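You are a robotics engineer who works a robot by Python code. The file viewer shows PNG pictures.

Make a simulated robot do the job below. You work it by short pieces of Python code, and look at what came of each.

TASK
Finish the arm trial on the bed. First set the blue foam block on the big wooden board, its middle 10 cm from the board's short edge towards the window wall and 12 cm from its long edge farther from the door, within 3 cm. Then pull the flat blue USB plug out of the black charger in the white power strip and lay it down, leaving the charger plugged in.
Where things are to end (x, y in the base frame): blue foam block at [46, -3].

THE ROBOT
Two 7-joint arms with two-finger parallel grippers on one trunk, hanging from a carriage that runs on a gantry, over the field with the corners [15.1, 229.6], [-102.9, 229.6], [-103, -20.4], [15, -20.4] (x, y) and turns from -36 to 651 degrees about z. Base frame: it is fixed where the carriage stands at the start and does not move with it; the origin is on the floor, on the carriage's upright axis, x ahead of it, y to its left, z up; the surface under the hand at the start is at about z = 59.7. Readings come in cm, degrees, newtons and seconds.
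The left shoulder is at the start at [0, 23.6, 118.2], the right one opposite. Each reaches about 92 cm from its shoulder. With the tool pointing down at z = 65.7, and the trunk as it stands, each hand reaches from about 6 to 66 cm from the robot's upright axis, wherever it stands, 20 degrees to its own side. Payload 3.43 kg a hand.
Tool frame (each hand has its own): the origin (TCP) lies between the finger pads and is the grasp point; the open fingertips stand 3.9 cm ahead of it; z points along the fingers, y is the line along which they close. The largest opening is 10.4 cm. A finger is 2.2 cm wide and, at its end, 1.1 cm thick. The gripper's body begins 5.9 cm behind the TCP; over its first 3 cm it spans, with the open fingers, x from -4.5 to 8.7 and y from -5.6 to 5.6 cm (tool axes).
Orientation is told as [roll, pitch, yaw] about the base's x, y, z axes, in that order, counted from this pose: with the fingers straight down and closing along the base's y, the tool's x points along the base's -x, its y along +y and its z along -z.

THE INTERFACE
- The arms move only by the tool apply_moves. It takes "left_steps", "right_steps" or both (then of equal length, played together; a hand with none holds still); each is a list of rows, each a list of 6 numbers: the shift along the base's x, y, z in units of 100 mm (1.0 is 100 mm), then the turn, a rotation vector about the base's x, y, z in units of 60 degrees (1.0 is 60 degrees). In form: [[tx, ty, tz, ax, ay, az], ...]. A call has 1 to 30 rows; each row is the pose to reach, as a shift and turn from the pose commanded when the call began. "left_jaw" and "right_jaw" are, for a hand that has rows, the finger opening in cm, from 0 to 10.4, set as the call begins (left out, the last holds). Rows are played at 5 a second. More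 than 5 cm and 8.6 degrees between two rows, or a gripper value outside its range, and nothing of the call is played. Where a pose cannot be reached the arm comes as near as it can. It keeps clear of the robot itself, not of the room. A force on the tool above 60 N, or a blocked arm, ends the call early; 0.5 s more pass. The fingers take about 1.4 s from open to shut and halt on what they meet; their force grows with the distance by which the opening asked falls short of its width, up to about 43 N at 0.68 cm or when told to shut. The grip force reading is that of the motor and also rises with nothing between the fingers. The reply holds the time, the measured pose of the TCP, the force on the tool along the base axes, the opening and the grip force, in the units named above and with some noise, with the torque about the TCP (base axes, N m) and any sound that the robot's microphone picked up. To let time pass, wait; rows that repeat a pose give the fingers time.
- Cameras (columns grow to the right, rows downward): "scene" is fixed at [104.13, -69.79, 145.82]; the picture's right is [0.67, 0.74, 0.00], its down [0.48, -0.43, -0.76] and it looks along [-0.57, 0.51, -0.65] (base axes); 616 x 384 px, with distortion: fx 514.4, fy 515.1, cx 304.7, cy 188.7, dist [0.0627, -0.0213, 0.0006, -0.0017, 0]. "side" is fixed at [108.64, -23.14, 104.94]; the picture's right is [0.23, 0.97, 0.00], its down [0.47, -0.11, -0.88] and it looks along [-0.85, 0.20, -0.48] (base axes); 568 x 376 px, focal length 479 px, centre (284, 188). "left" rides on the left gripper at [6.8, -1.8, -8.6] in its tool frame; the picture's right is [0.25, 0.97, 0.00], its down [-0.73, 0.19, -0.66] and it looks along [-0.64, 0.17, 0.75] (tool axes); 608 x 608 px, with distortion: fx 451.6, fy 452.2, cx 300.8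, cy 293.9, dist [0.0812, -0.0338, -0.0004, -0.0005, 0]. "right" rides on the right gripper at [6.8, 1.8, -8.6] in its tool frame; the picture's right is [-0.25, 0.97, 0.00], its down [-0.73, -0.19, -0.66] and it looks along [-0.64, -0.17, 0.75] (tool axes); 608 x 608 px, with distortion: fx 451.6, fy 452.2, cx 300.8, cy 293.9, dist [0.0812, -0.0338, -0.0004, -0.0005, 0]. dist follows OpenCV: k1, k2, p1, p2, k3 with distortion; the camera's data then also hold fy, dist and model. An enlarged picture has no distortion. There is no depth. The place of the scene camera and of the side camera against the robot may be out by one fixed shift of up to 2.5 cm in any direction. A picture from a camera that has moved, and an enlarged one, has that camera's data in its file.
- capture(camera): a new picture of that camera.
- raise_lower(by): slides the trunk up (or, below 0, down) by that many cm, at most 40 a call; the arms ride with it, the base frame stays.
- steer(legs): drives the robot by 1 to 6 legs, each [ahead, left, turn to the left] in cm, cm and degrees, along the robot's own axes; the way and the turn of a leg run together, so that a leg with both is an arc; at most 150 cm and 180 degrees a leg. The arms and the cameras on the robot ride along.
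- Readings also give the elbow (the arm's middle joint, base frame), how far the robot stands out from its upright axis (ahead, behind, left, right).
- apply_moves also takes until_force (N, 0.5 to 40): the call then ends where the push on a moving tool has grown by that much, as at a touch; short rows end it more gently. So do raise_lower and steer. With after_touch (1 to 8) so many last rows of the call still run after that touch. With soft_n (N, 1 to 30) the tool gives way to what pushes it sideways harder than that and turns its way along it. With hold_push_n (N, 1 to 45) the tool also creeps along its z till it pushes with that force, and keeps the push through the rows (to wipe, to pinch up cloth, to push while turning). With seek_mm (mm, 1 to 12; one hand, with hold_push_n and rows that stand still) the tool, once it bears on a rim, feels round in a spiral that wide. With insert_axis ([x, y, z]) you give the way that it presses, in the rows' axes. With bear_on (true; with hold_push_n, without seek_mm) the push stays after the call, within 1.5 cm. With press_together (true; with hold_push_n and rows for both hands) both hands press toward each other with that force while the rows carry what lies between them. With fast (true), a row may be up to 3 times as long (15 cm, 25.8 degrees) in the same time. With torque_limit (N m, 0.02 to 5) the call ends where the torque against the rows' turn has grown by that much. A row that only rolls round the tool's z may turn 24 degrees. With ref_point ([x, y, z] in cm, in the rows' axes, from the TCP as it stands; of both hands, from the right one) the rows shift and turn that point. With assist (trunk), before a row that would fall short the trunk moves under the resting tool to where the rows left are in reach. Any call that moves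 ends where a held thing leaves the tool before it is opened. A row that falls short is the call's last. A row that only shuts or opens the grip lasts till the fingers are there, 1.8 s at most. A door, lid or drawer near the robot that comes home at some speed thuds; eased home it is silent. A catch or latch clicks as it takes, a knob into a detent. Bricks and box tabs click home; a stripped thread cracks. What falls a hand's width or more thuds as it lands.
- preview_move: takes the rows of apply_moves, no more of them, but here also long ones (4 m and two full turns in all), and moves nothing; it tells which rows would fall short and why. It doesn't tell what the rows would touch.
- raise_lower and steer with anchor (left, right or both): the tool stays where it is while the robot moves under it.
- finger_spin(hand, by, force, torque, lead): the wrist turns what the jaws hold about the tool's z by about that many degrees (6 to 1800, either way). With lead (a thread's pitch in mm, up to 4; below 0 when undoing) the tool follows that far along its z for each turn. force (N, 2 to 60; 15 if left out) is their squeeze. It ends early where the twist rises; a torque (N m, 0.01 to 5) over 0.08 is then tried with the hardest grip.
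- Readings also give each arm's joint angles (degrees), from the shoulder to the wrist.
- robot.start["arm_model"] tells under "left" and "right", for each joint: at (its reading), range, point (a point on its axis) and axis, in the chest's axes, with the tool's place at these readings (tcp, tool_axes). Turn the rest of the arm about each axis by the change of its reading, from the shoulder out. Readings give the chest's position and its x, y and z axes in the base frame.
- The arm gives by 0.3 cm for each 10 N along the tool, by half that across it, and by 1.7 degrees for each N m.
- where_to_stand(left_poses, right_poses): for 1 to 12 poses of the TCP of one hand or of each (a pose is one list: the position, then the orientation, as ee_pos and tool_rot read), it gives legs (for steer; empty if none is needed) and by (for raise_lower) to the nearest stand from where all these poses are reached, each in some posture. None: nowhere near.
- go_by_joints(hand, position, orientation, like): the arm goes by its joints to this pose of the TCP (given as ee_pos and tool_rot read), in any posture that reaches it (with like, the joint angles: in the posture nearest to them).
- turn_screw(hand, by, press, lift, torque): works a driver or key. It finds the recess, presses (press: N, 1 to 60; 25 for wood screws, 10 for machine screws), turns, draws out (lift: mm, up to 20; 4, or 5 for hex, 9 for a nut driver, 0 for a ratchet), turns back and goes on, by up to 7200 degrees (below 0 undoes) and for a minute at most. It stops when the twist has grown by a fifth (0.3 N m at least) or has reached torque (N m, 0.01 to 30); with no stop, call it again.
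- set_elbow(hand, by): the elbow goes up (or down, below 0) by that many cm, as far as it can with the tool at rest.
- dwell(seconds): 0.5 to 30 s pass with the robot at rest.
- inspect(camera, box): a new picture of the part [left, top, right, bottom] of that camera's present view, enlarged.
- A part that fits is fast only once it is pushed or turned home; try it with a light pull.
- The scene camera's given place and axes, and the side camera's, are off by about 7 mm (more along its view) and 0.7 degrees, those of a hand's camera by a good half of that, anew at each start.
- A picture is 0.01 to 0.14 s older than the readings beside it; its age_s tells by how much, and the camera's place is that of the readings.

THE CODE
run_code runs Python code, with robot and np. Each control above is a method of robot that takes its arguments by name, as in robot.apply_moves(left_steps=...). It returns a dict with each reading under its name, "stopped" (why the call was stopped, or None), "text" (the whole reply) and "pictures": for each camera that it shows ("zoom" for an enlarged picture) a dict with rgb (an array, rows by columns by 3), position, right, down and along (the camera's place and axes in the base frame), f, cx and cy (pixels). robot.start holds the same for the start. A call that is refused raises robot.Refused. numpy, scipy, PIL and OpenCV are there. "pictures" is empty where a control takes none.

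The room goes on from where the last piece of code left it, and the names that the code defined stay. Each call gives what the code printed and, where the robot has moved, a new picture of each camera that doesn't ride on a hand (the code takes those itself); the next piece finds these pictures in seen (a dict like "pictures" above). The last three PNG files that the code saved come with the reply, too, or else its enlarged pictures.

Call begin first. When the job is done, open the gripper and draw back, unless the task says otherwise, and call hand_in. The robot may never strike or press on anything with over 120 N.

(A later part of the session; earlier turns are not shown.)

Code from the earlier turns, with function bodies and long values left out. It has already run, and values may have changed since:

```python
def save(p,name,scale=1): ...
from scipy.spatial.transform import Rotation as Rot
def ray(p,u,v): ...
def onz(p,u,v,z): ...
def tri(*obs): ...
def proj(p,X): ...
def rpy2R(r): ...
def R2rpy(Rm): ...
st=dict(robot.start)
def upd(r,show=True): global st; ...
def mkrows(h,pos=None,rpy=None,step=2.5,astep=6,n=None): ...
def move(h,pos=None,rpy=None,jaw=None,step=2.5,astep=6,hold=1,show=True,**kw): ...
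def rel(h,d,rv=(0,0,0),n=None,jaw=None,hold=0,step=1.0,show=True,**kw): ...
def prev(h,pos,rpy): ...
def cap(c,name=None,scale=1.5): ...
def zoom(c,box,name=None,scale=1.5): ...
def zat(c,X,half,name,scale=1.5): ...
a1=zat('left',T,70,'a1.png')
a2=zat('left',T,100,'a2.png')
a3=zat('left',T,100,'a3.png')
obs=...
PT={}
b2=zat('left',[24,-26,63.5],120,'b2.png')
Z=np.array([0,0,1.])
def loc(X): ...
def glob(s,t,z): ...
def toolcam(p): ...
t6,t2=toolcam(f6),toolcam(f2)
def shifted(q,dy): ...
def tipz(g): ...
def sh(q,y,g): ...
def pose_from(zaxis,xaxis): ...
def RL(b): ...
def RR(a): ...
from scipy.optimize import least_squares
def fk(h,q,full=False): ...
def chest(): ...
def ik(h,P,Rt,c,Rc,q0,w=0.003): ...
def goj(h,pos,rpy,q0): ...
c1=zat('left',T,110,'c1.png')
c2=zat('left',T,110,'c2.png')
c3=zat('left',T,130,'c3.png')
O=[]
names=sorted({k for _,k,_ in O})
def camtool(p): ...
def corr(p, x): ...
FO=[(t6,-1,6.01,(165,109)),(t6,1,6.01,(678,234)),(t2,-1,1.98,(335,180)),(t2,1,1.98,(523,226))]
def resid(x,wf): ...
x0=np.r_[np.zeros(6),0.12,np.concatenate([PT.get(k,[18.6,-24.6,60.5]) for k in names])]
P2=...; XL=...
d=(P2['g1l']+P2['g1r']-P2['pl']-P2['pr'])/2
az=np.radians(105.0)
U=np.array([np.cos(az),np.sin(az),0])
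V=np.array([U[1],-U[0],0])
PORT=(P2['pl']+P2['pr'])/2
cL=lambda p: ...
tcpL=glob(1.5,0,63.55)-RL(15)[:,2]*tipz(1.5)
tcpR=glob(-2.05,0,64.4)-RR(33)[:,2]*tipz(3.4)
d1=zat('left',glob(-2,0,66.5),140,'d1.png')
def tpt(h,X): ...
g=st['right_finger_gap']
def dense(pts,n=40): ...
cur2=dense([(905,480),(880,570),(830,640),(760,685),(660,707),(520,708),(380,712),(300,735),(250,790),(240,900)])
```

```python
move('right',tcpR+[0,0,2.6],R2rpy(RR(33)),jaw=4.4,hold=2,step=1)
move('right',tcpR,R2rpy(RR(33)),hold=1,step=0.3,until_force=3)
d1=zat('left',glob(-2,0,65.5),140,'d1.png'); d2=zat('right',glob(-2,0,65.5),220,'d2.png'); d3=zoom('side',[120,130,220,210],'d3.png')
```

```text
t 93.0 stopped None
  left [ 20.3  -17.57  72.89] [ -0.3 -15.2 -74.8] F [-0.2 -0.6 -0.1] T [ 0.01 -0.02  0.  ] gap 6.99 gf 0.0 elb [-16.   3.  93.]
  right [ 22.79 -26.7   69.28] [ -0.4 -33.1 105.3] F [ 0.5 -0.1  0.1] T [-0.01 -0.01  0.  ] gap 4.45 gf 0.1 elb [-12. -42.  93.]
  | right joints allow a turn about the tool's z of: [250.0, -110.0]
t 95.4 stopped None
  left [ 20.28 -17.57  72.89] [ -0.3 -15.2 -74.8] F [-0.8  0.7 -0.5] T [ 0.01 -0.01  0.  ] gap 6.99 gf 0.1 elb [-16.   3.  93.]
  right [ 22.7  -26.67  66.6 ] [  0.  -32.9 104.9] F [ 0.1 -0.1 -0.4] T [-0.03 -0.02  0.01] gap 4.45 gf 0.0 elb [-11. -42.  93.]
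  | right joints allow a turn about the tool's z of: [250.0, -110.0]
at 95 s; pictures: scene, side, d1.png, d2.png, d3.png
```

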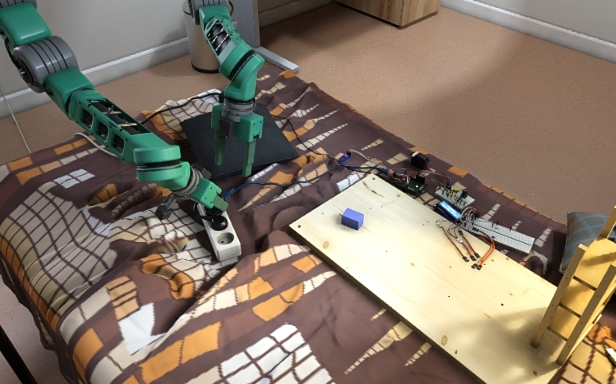

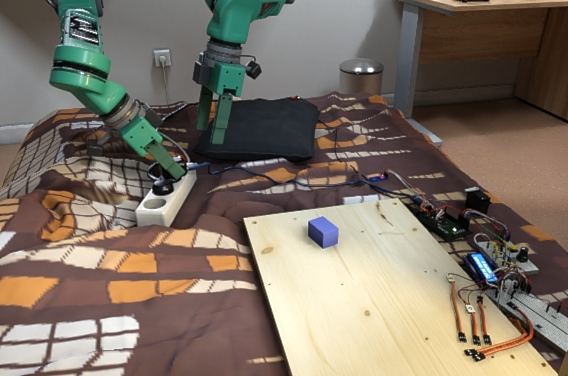

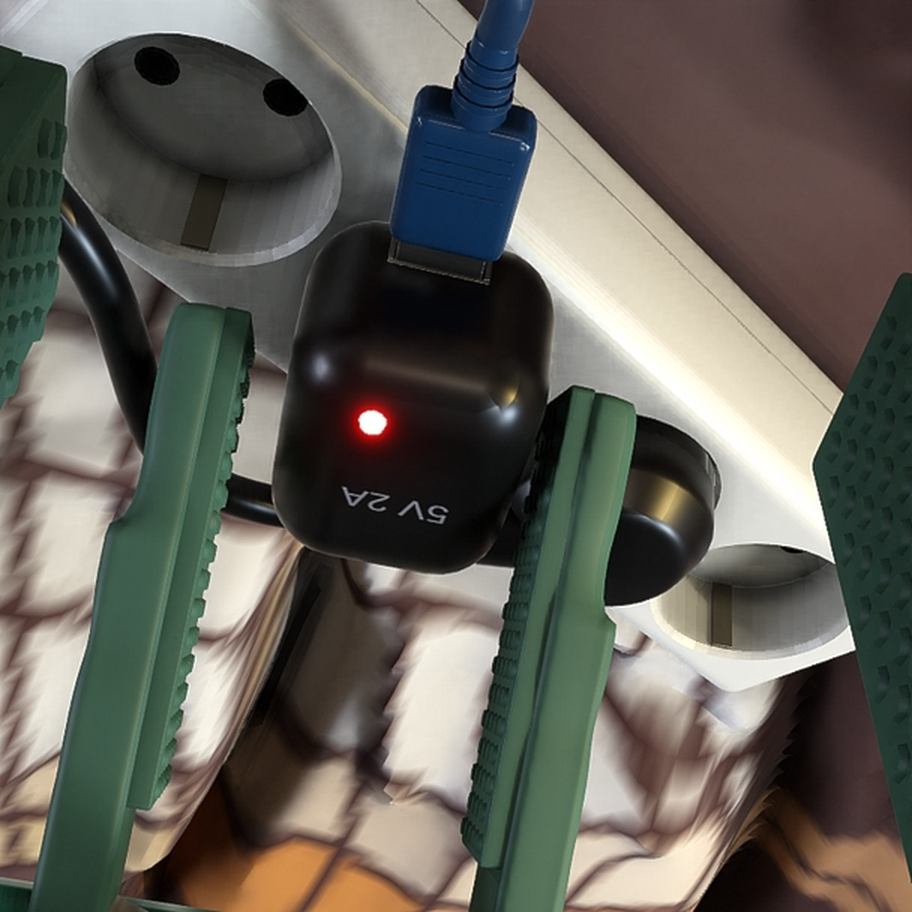

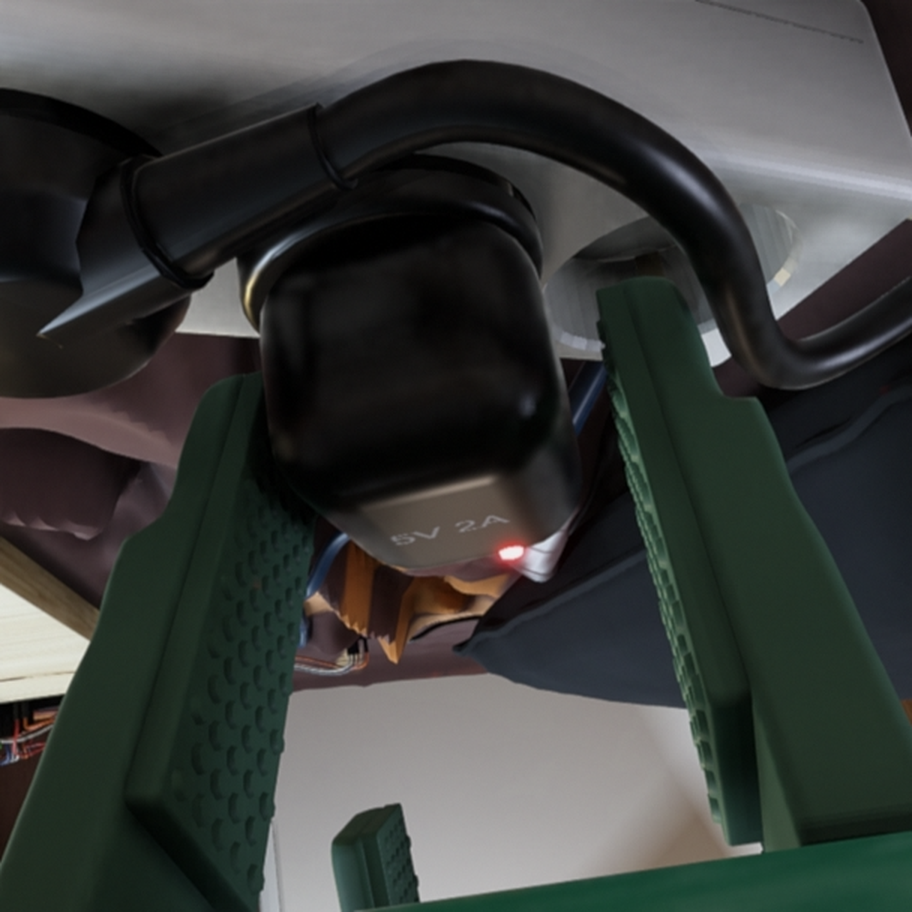

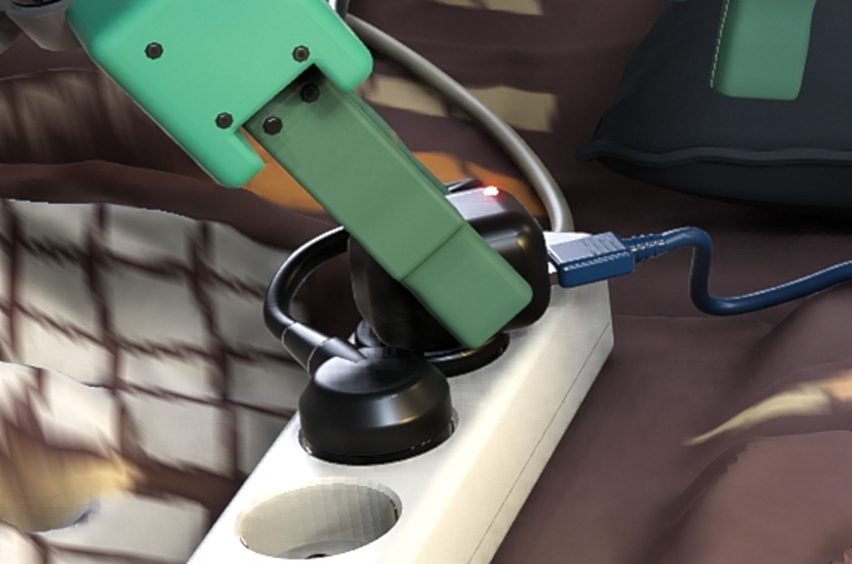

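```python
rel('right',[0,0,0],n=1,jaw=3.7,hold=3,show=False)
rel('right',[0,0,0],n=1,jaw=3.25,hold=4)
print('F local',np.array(st['right_force'])@np.stack([U,V,Z],1))
d1=zat('left',glob(-2,0,65.5),140,'d1.png')
```

```text
t 98.3 stopped None
  left [ 20.29 -17.57  72.89] [ -0.3 -15.2 -74.8] F [-0.5  0.6 -0.4] T [0.01 0.02 0.01] gap 6.99 gf 0.0 elb [-16.   3.  93.]
  right [ 22.75 -26.63  66.6 ] [ -0.1 -32.9 105.1] F [0.  0.9 0.1] T [-0.04  0.   -0.04] gap 3.41 gf 5.6 elb [-11. -42.  92.]
  | right joints allow a turn about the tool's z of: [250.0, -110.0]
F local [0.87 0.23 0.1 ]
at 98 s; pictures: scene, side, d1.png
```

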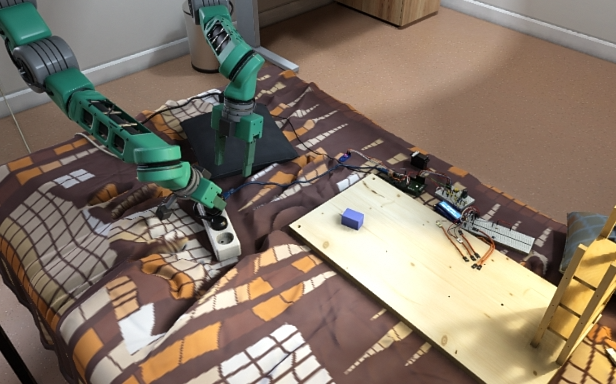

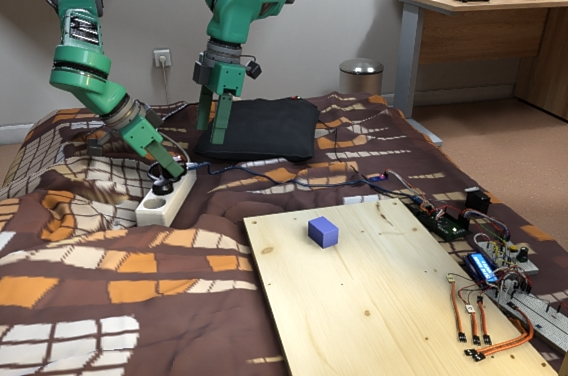

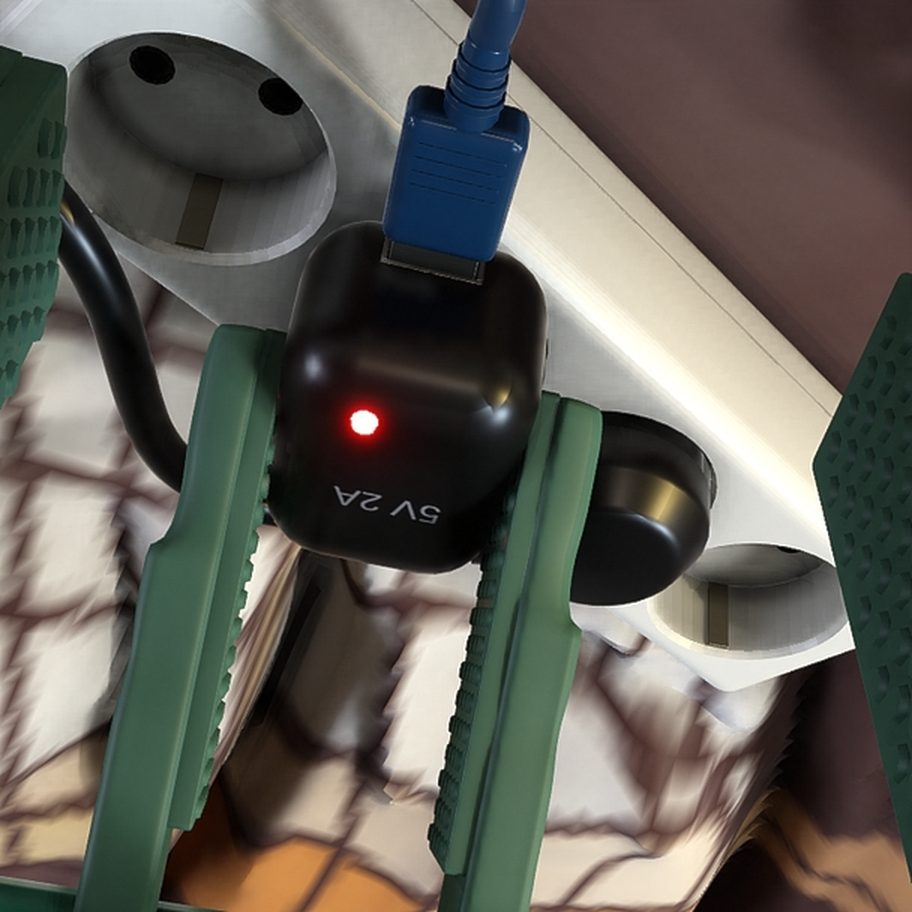

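```python
B=np.stack([U,V,Z],1)
def FL():
    for h in('left','right'): print(h,'F(u,v,z)',np.array(st[h+'_force'])@B,'T',np.array(st[h+'_torque'])@B,'loc',loc(st[h+'_ee_pos']),st[h+'_tool_rot'],'gap',st[h+'_finger_gap'],st[h+'_gripper_force'])
rel('right',[0,0,0],n=1,jaw=2.6,hold=4,show=False);FL()
tcpL=glob(1.55,-0.08,63.55)-RL(15)[:,2]*tipz(1.5)
prev('left',tcpL,R2rpy(RL(15)))
move('left',tcpL+[0,0,3]+U*0.5,R2rpy(RL(15)),jaw=3.0,hold=3,step=1);FL()
d1=zat('left',glob(1,0,64.5),130,'d1.png'); d3=zoom('side',[130,120,230,200],'d3.png')
```

```text
left F(u,v,z) [ 0.3  -0.33 -0.5 ] T [ 0.01 -0.02 -0.02] loc [ 6.08 -0.   72.89] [-0.3, -15.2, -74.8] gap 6.99 0.0
right F(u,v,z) [0.41 0.42 0.4 ] T [0.04 0.   0.01] loc [-3.3   0.02 66.58] [-0.1, -32.9, 105.2] gap 3.41 39.2
every row is in reach
t 101.8 stopped None
  left [ 21.17 -20.92  68.82] [  0.3 -15.  -75. ] F [0.1 0.  0.6] T [-0.01  0.05  0.  ] gap 3.03 gf 0.1 elb [-14.   2.  93.]
  right [ 22.74 -26.62  66.58] [ -0.1 -32.9 105.2] F [0.3 1.6 0.4] T [-0.03 -0.02  0.04] gap 3.41 gf 39.1 elb [-11. -42.  92.]
  | left joints allow a turn about the tool's z of: [150.0, -190.0]
left F(u,v,z) [-0.03  0.1   0.6 ] T [0.05 0.   0.  ] loc [ 2.61 -0.02 68.82] [0.3, -15.0, -75.0] gap 3.03 0.1
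right F(u,v,z) [1.47 0.7  0.4 ] T [-0.01 -0.03  0.04] loc [-3.3   0.02 66.58] [-0.1, -32.9, 105.2] gap 3.41 39.1
at 102 s; pictures: scene, side, d1.png, d3.png
```

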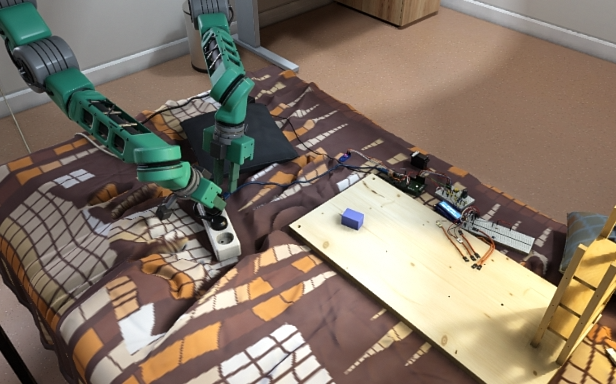

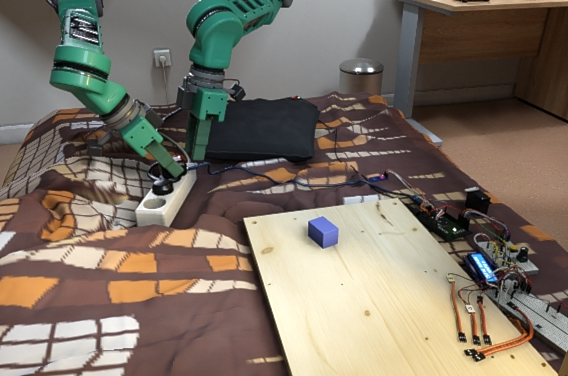

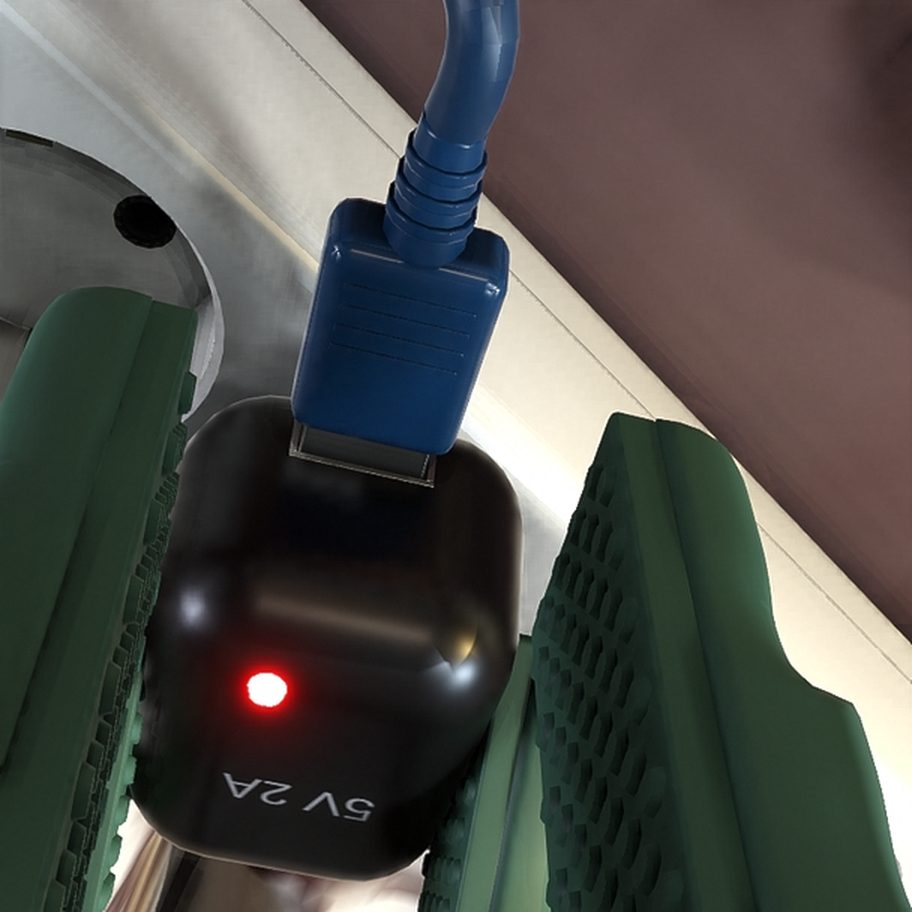

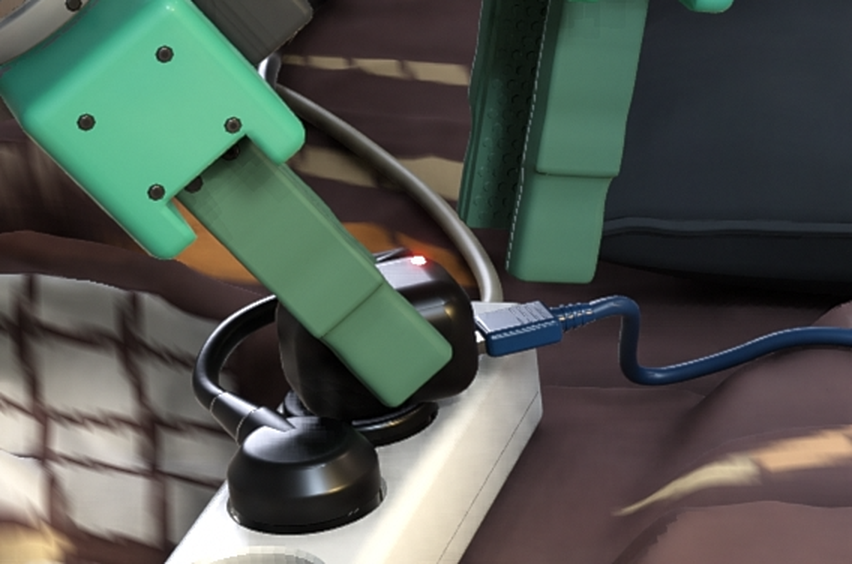

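```python
q=cL(d1)
pp={k:loc(onz(q,u/1.5,v/1.5,P2[k][2])) for k,(u,v) in {'LED':(267,689),'g1l':(348,283),'g1r':(477,317),'g4l':(330,341),'g4r':(460,375),'pl':(290,455),'pr':(434,486)}.items()}
print(pp)
g=st['left_finger_gap'];print('tips pred',(proj(q,[tpt('left',[1.08,y*(g/2+.08),tipz(g)]) for y in(-1,1)])*1.5).round())
tt=np.mean([pp[k][1] for k in('g1l','g1r','g4l','g4r')]);print(tt)
tcpL=glob(1.55,tt,63.55)-RL(15)[:,2]*tipz(1.5)
move('left',tcpL,R2rpy(RL(15)),jaw=2.6,hold=2,step=0.3,until_force=3);FL()
d1=zat('left',glob(1,0,64.5),130,'d1.png'); d3=zoom('side',[130,120,230,200],'d3.png'); d2=zoom('scene',[190,165,270,225],'d2.png')
```

```text
{'LED': array([-0.62, -0.66, 66.45]), 'g1l': array([ 2.36, -0.67, 64.47]), 'g1r': array([ 2.32,  0.42, 64.47]), 'g4l': array([ 1.75, -0.71, 64.5 ]), 'g4r': array([ 1.7 ,  0.43, 64.5 ]), 'pl': array([ 0.23, -0.82, 64.4 ]), 'pr': array([ 0.22,  0.55, 64.39])}
tips pred [[216. 330.]
 [641. 428.]]
-0.1325
t 104.6 stopped None
  left [ 21.05 -21.41  65.5 ] [  0.1 -15.  -75.3] F [ 0.3 -0.1  0.7] T [ 0.03  0.01 -0.04] gap 2.58 gf 0.0 elb [-13.   1.  92.]
  right [ 22.74 -26.62  66.58] [ -0.1 -32.9 105.2] F [ 0.5  0.  -0.3] T [-0.05 -0.03  0.  ] gap 3.41 gf 39.4 elb [-11. -41.  92.]
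  | left joints allow a turn about the tool's z of: [150.0, -200.0]
left F(u,v,z) [-0.17  0.26  0.7 ] T [ 0.    0.03 -0.04] loc [ 2.17 -0.26 65.5 ] [0.1, -15.0, -75.3] gap 2.58 0.0
right F(u,v,z) [-0.13  0.48 -0.3 ] T [-0.02 -0.06  0.  ] loc [-3.3   0.02 66.58] [-0.1, -32.9, 105.2] gap 3.41 39.4
at 105 s; pictures: scene, side, d1.png, d3.png, d2.png
```

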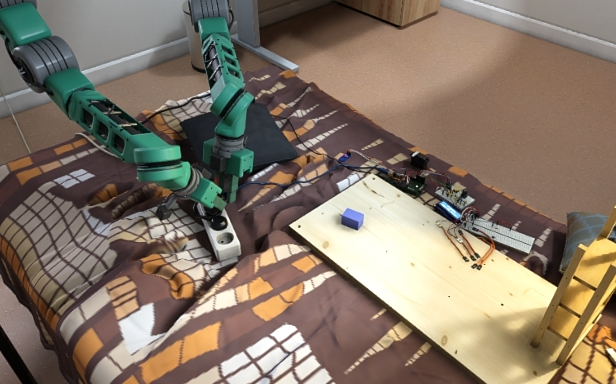

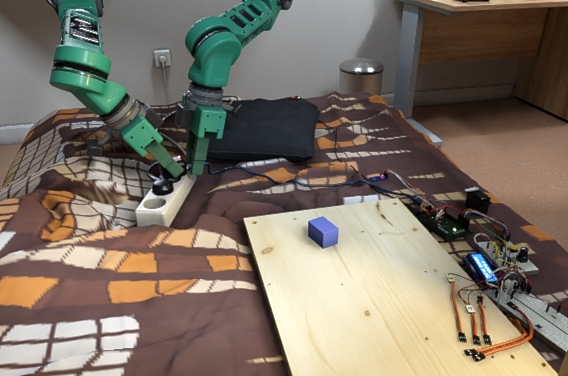

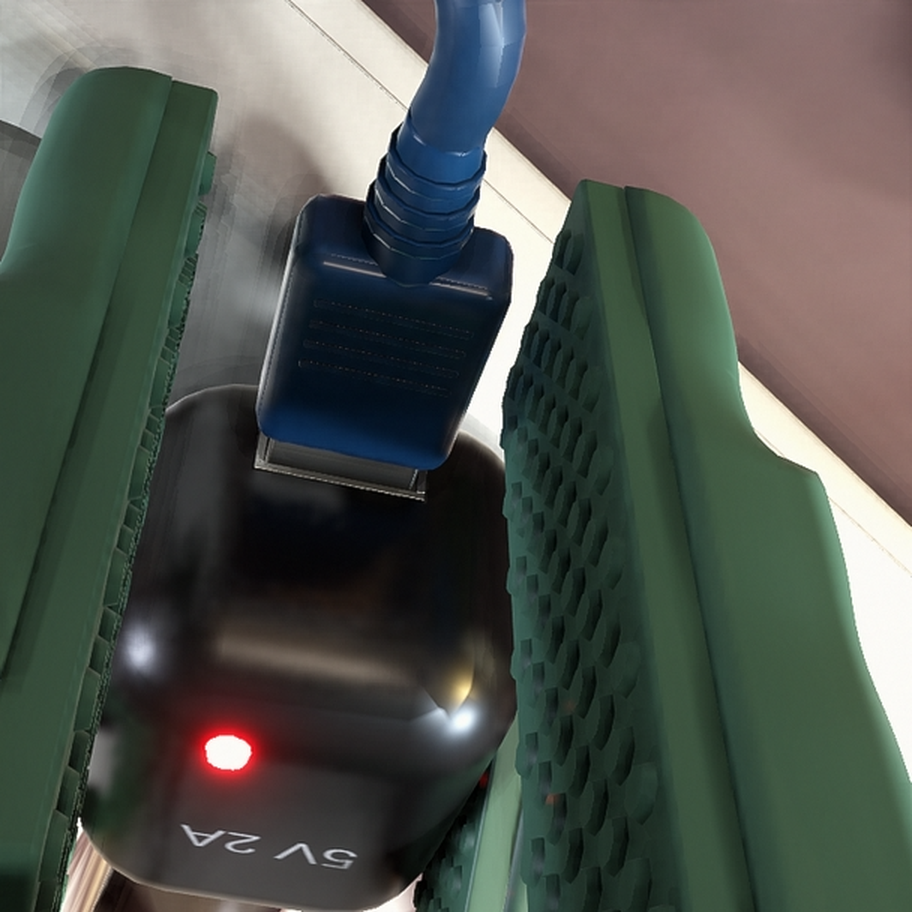

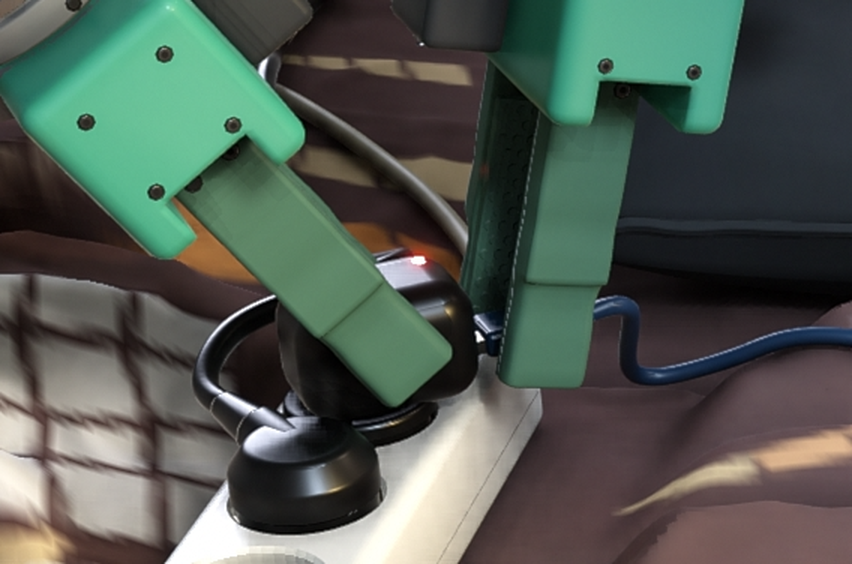

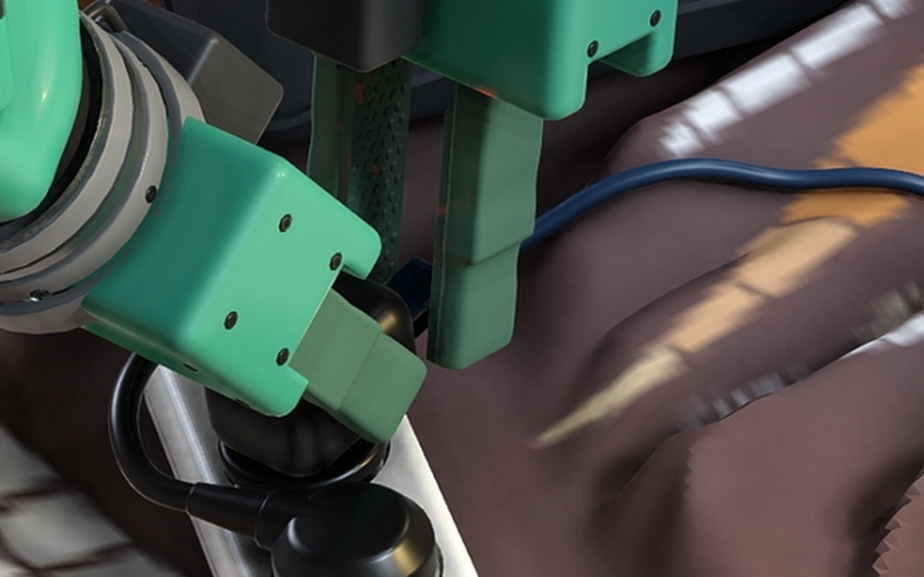

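```python
def intool(p):
    q=dict(p);b=cL(t6)
    for k in('position','right','down','along'): q[k]=b[k]
    return q
q=intool(d1);g=st['left_finger_gap']
print('tips pred',(proj(q,[[1.08,y*(g/2+.08),tipz(g)] for y in(-1,1)])*1.5).round())
# depth from the known width of the features
for (a,b,w) in (((315,303),(472,337),1.11),((298,364),(450,394),1.11),((254,467),(424,499),1.38)):
    o,da=ray(q,a[0]/1.5,a[1]/1.5);_,db=ray(q,b[0]/1.5,b[1]/1.5)
    s=np.linalg.lstsq(np.stack([-da,db],1),np.array([0,w,0]),rcond=None)[0]
    print((o+da*s[0]+o+db*s[1])/2)
for (a,b,w) in (((216,91),(583,181),g+.16),):
    o,da=ray(q,a[0]/1.5,a[1]/1.5);_,db=ray(q,b[0]/1.5,b[1]/1.5)
    s=np.linalg.lstsq(np.stack([-da,db],1),np.array([0,w,0]),rcond=None)[0]
    print('tips',(o+da*s[0]+o+db*s[1])/2,tipz(g))
```

```text
tips pred [[232.  86.]
 [598. 171.]]
[0.38 0.01 1.03]
[-0.19 -0.    1.09]
[-1.62  0.02  1.62]
tips [ 1.04 -0.1   2.4 ] 2.4767599999999996
at 105 s; pictures: none, as the robot has not moved
```

```python
rel('left',V*0.11,n=1,jaw=1.95,hold=3,show=False);FL()
rel('left',[0,0,0],n=1,jaw=1.4,hold=4,show=False);FL()
d1=zat('left',glob(1,0,64.5),130,'d1.png')
```

```text
left F(u,v,z) [-0.05  0.19  0.3 ] T [ 0.01  0.   -0.01] loc [ 2.21  0.07 65.44] [0.1, -15.0, -75.3] gap 2.0 0.3
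right F(u,v,z) [-0.23  0.87 -0.6 ] T [-0.01 -0.01  0.04] loc [-3.3   0.02 66.58] [-0.1, -32.9, 105.2] gap 3.41 39.5
left F(u,v,z) [-0.31 -0.39  0.3 ] T [-0.02 -0.01 -0.01] loc [ 2.16  0.03 65.55] [0.1, -15.0, -75.3] gap 1.56 6.4
right F(u,v,z) [ 0.41  0.01 -0.3 ] T [-0.    0.01  0.  ] loc [-3.3   0.03 66.58] [-0.1, -32.9, 105.2] gap 3.41 39.8
at 107 s; pictures: scene, side, d1.png
```

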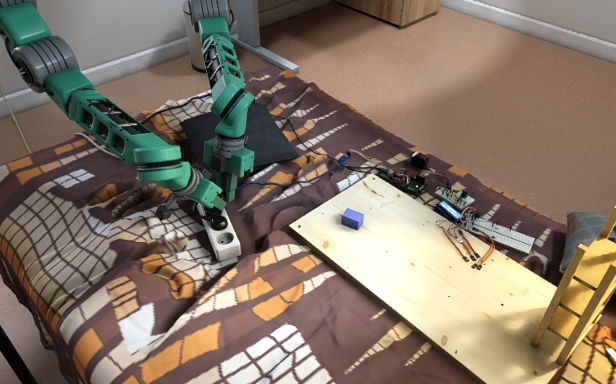

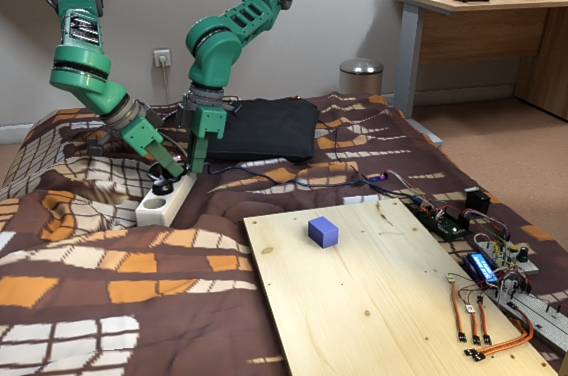

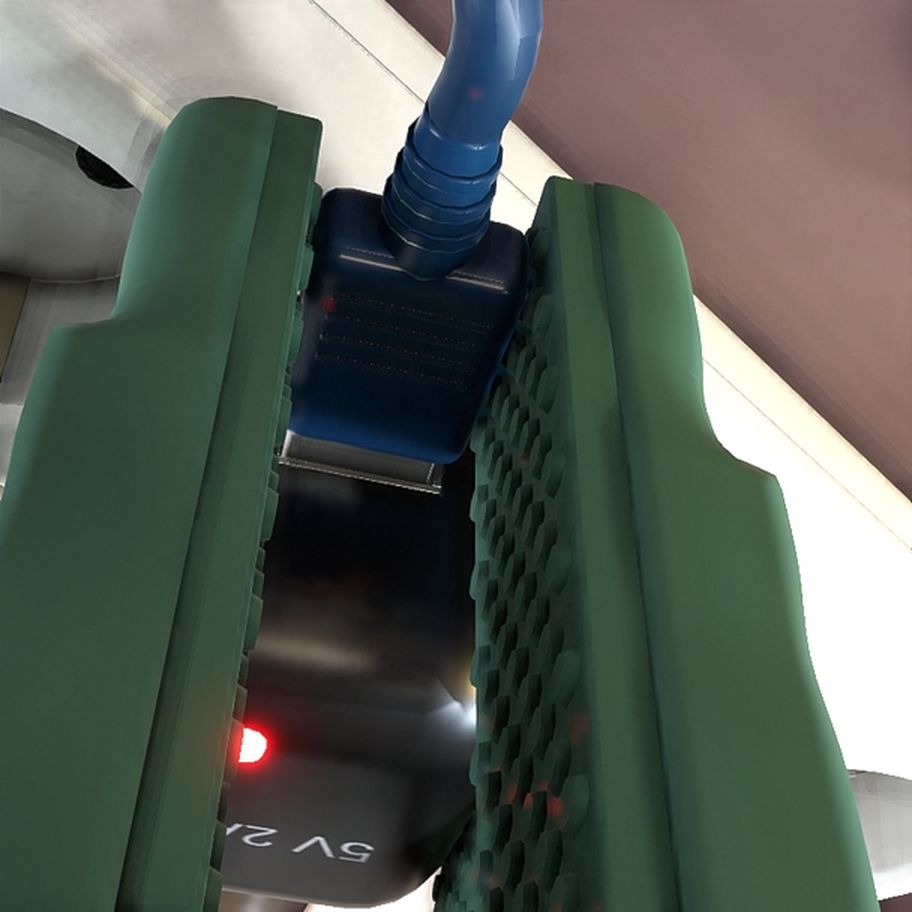

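```python
rel('left',[0,0,0],n=1,jaw=0.9,hold=4,show=False);FL()
for i in range(3):
    r=rel('left',U*0.25,n=2,hold=2,show=False);print('--',i,r['stopped'],[l for l in r['text'].split('\n') if 'sound' in l or 'hear' in l]);FL()
    if np.linalg.norm(st['left_force'])>22: break
d1=zat('left',glob(1,0,64.5),130,'d1.png'); d3=zoom('side',[130,120,230,200],'d3.png')
```

```text
left F(u,v,z) [-0.47 -0.95  0.2 ] T [ 0.02 -0.    0.02] loc [ 2.16  0.03 65.54] [0.1, -15.0, -75.3] gap 1.56 42.8
right F(u,v,z) [ 0.74  0.72 -0.3 ] T [-0.01 -0.    0.01] loc [-3.3   0.03 66.58] [-0.1, -32.9, 105.2] gap 3.41 39.6
-- 0 None []
left F(u,v,z) [-3.65  0.88  0.  ] T [-0.05 -0.01  0.01] loc [ 2.22  0.12 65.59] [0.2, -15.1, -75.3] gap 1.56 42.9
right F(u,v,z) [2.96 0.17 0.  ] T [-0.02  0.11  0.03] loc [-3.29  0.13 66.52] [0.0, -33.0, 105.0] gap 3.41 39.5
-- 1 None []
left F(u,v,z) [-6.78  0.98 -0.7 ] T [ 0.   -0.05  0.05] loc [ 2.25  0.11 65.58] [0.3, -15.3, -75.2] gap 1.56 42.7
right F(u,v,z) [ 3.72 -0.35  0.2 ] T [-0.01  0.07  0.02] loc [-3.27  0.12 66.52] [0.0, -33.0, 105.0] gap 3.41 39.3
-- 2 None []
left F(u,v,z) [-9.59  0.64 -0.7 ] T [ 0.01 -0.1  -0.01] loc [ 2.53  0.07 65.54] [0.2, -15.4, -75.0] gap 1.56 42.8
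right F(u,v,z) [7.66 0.4  0.3 ] T [-0.03  0.08  0.01] loc [-3.15  0.02 66.63] [-0.1, -33.1, 105.1] gap 3.41 39.7
at 112 s; pictures: scene, side, d1.png, d3.png
```

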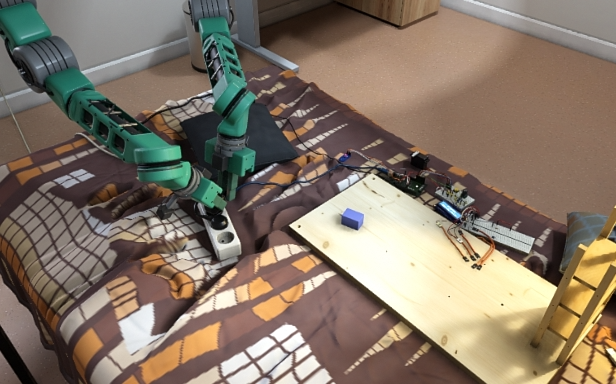

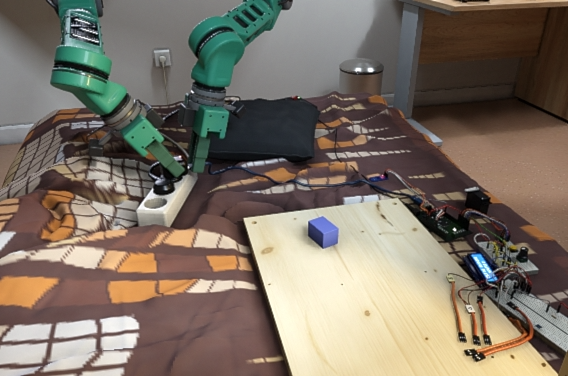

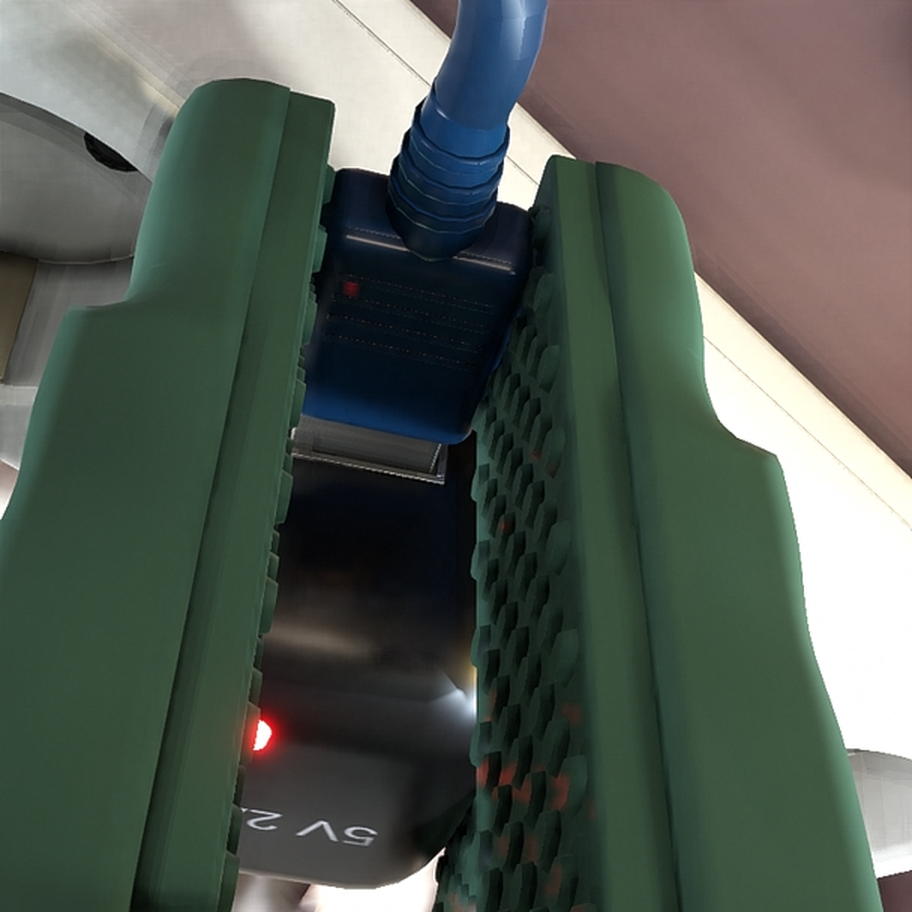

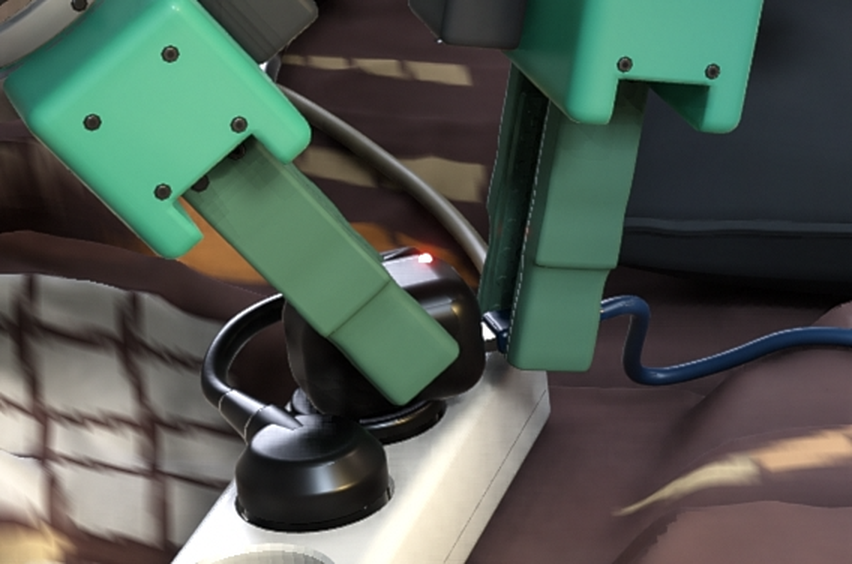

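```python
for i in range(5):
    r=rel('left',U*0.3,n=2,hold=2,show=False);print('--',i,r['stopped'],[l for l in r['text'].split('\n') if not l.startswith(('left','right','t:','trunk','stands','chest','robot x'))]);FL()
    if np.linalg.norm(st['left_force'])>22: break
d1=zat('left',glob(1.5,0,64.5),140,'d1.png'); d3=zoom('side',[130,120,230,200],'d3.png')
```

```text
-- 0 None ['heard: pop']
left F(u,v,z) [-0.2   0.36  0.3 ] T [ 0.03  0.02 -0.01] loc [ 3.36 -0.08 65.74] [0.0, -14.9, -75.0] gap 1.56 42.6
right F(u,v,z) [ 3.22 -1.21  1.7 ] T [ 0.04  0.15 -0.02] loc [-3.2  0.  66.7] [-0.1, -33.3, 105.1] gap 3.41 39.0
-- 1 None []
left F(u,v,z) [0.43 0.32 0.9 ] T [ 0.02 -0.   -0.03] loc [ 3.52  0.12 65.57] [0.0, -14.9, -75.0] gap 1.56 42.6
right F(u,v,z) [ 2.37  0.43 -0.5 ] T [-0.    0.13  0.04] loc [-3.2  0.  66.7] [0.0, -33.2, 105.2] gap 3.41 39.4
-- 2 None []
left F(u,v,z) [-0.03  0.1   0.5 ] T [ 0.01 -0.04 -0.02] loc [ 3.74  0.04 65.64] [0.0, -14.9, -75.0] gap 1.56 42.7
right F(u,v,z) [ 2.14 -0.26  1.2 ] T [-0.02  0.16  0.01] loc [-3.2  0.  66.7] [0.0, -33.2, 105.2] gap 3.41 39.1
-- 3 None []
left F(u,v,z) [-0.81  0.71  0.4 ] T [-0.    0.01  0.02] loc [ 4.    0.01 65.63] [0.1, -14.9, -75.2] gap 1.56 42.9
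right F(u,v,z) [ 2.38 -0.4   0.5 ] T [-0.02  0.14  0.02] loc [-3.2  0.  66.7] [0.0, -33.2, 105.2] gap 3.41 39.0
-- 4 None []
left F(u,v,z) [-0.01 -0.73 -0.9 ] T [-0.02 -0.01  0.03] loc [ 4.42  0.14 65.62] [0.1, -14.9, -75.2] gap 1.56 43.1
right F(u,v,z) [ 2.4  -0.08 -0.1 ] T [0.01 0.12 0.02] loc [-3.21  0.   66.7 ] [0.0, -33.2, 105.2] gap 3.41 39.4
at 117 s; pictures: scene, side, d1.png, d3.png
```

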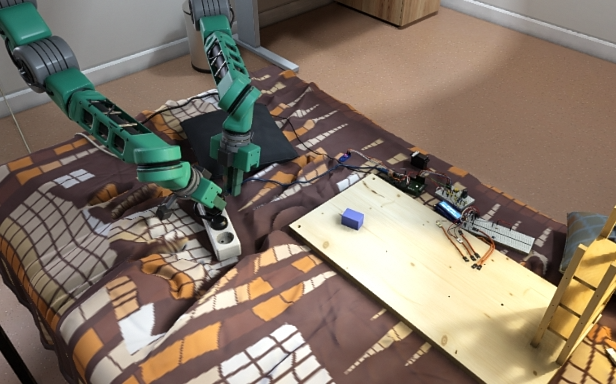

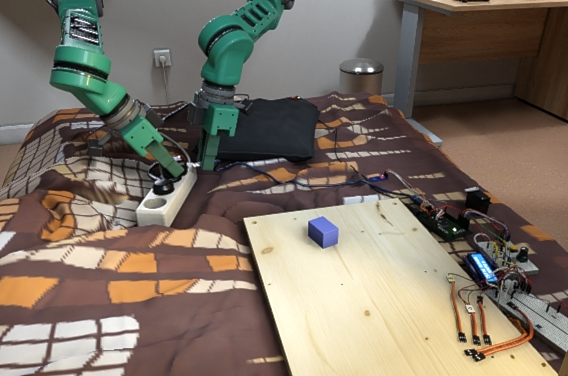

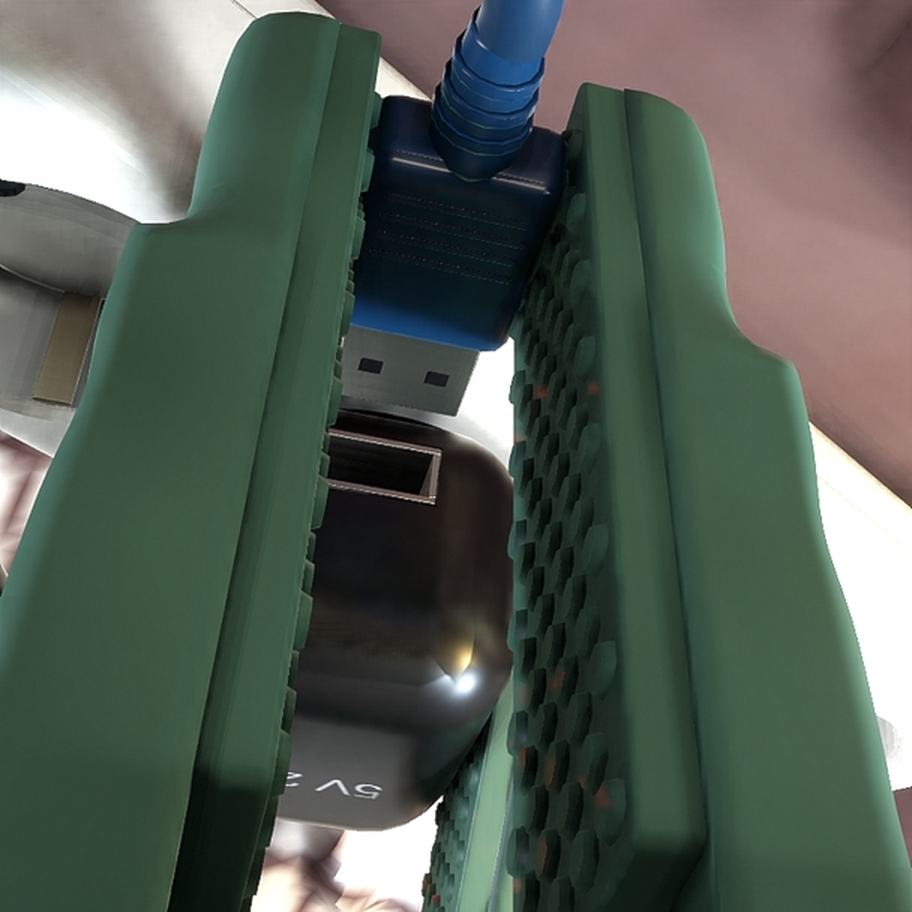

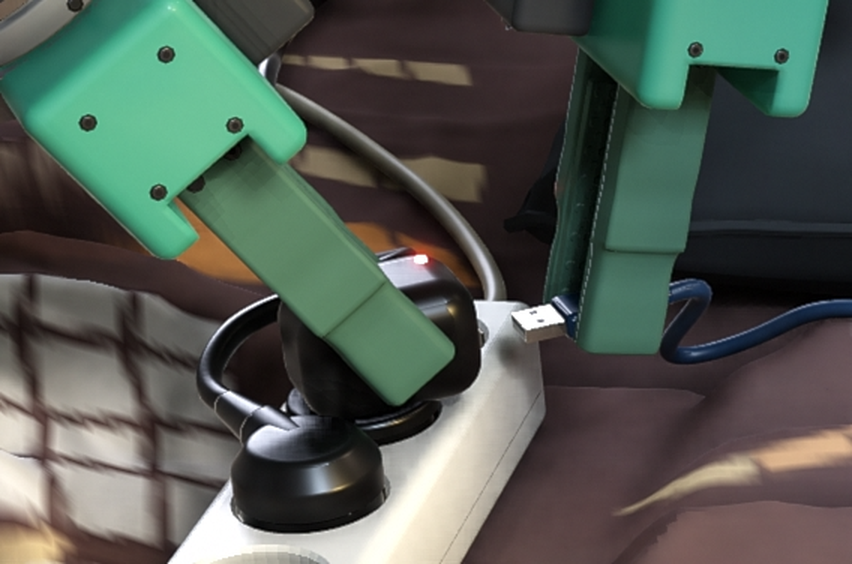

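```python
rel('right',[0,0,0],n=1,jaw=4.4,hold=4,show=False);FL()
rel('right',[0,0,4.5],step=0.75,hold=0,show=False,until_force=4);print(st['stopped']);FL()
move('right',[25,-40,78],R2rpy(RR(33)),show=False,jaw=7);print(st['stopped'])
e1=cap('left','e1.png'); e2=cap('right','e2.png'); e3=zoom('side',[130,120,330,240],'e3.png')
```

```text
left F(u,v,z) [-0.73  0.01  0.9 ] T [ 0.03 -0.    0.01] loc [ 4.37  0.11 65.64] [0.1, -14.9, -75.2] gap 1.56 43.0
right F(u,v,z) [-0.63  1.18 -0.3 ] T [-0.02 -0.01  0.01] loc [-3.37  0.03 66.63] [0.0, -33.2, 105.2] gap 4.36 0.1
None
left F(u,v,z) [-0.19 -0.46 -0.3 ] T [-0.02 -0.05  0.01] loc [ 4.37  0.1  65.63] [0.1, -14.9, -75.2] gap 1.56 43.6
right F(u,v,z) [ 0.97 -0.15  0.5 ] T [-0.    0.01 -0.02] loc [-3.4   0.03 71.14] [0.0, -33.0, 105.1] gap 4.36 0.1
None
at 123 s; pictures: scene, side, e1.png, e2.png, e3.png
```

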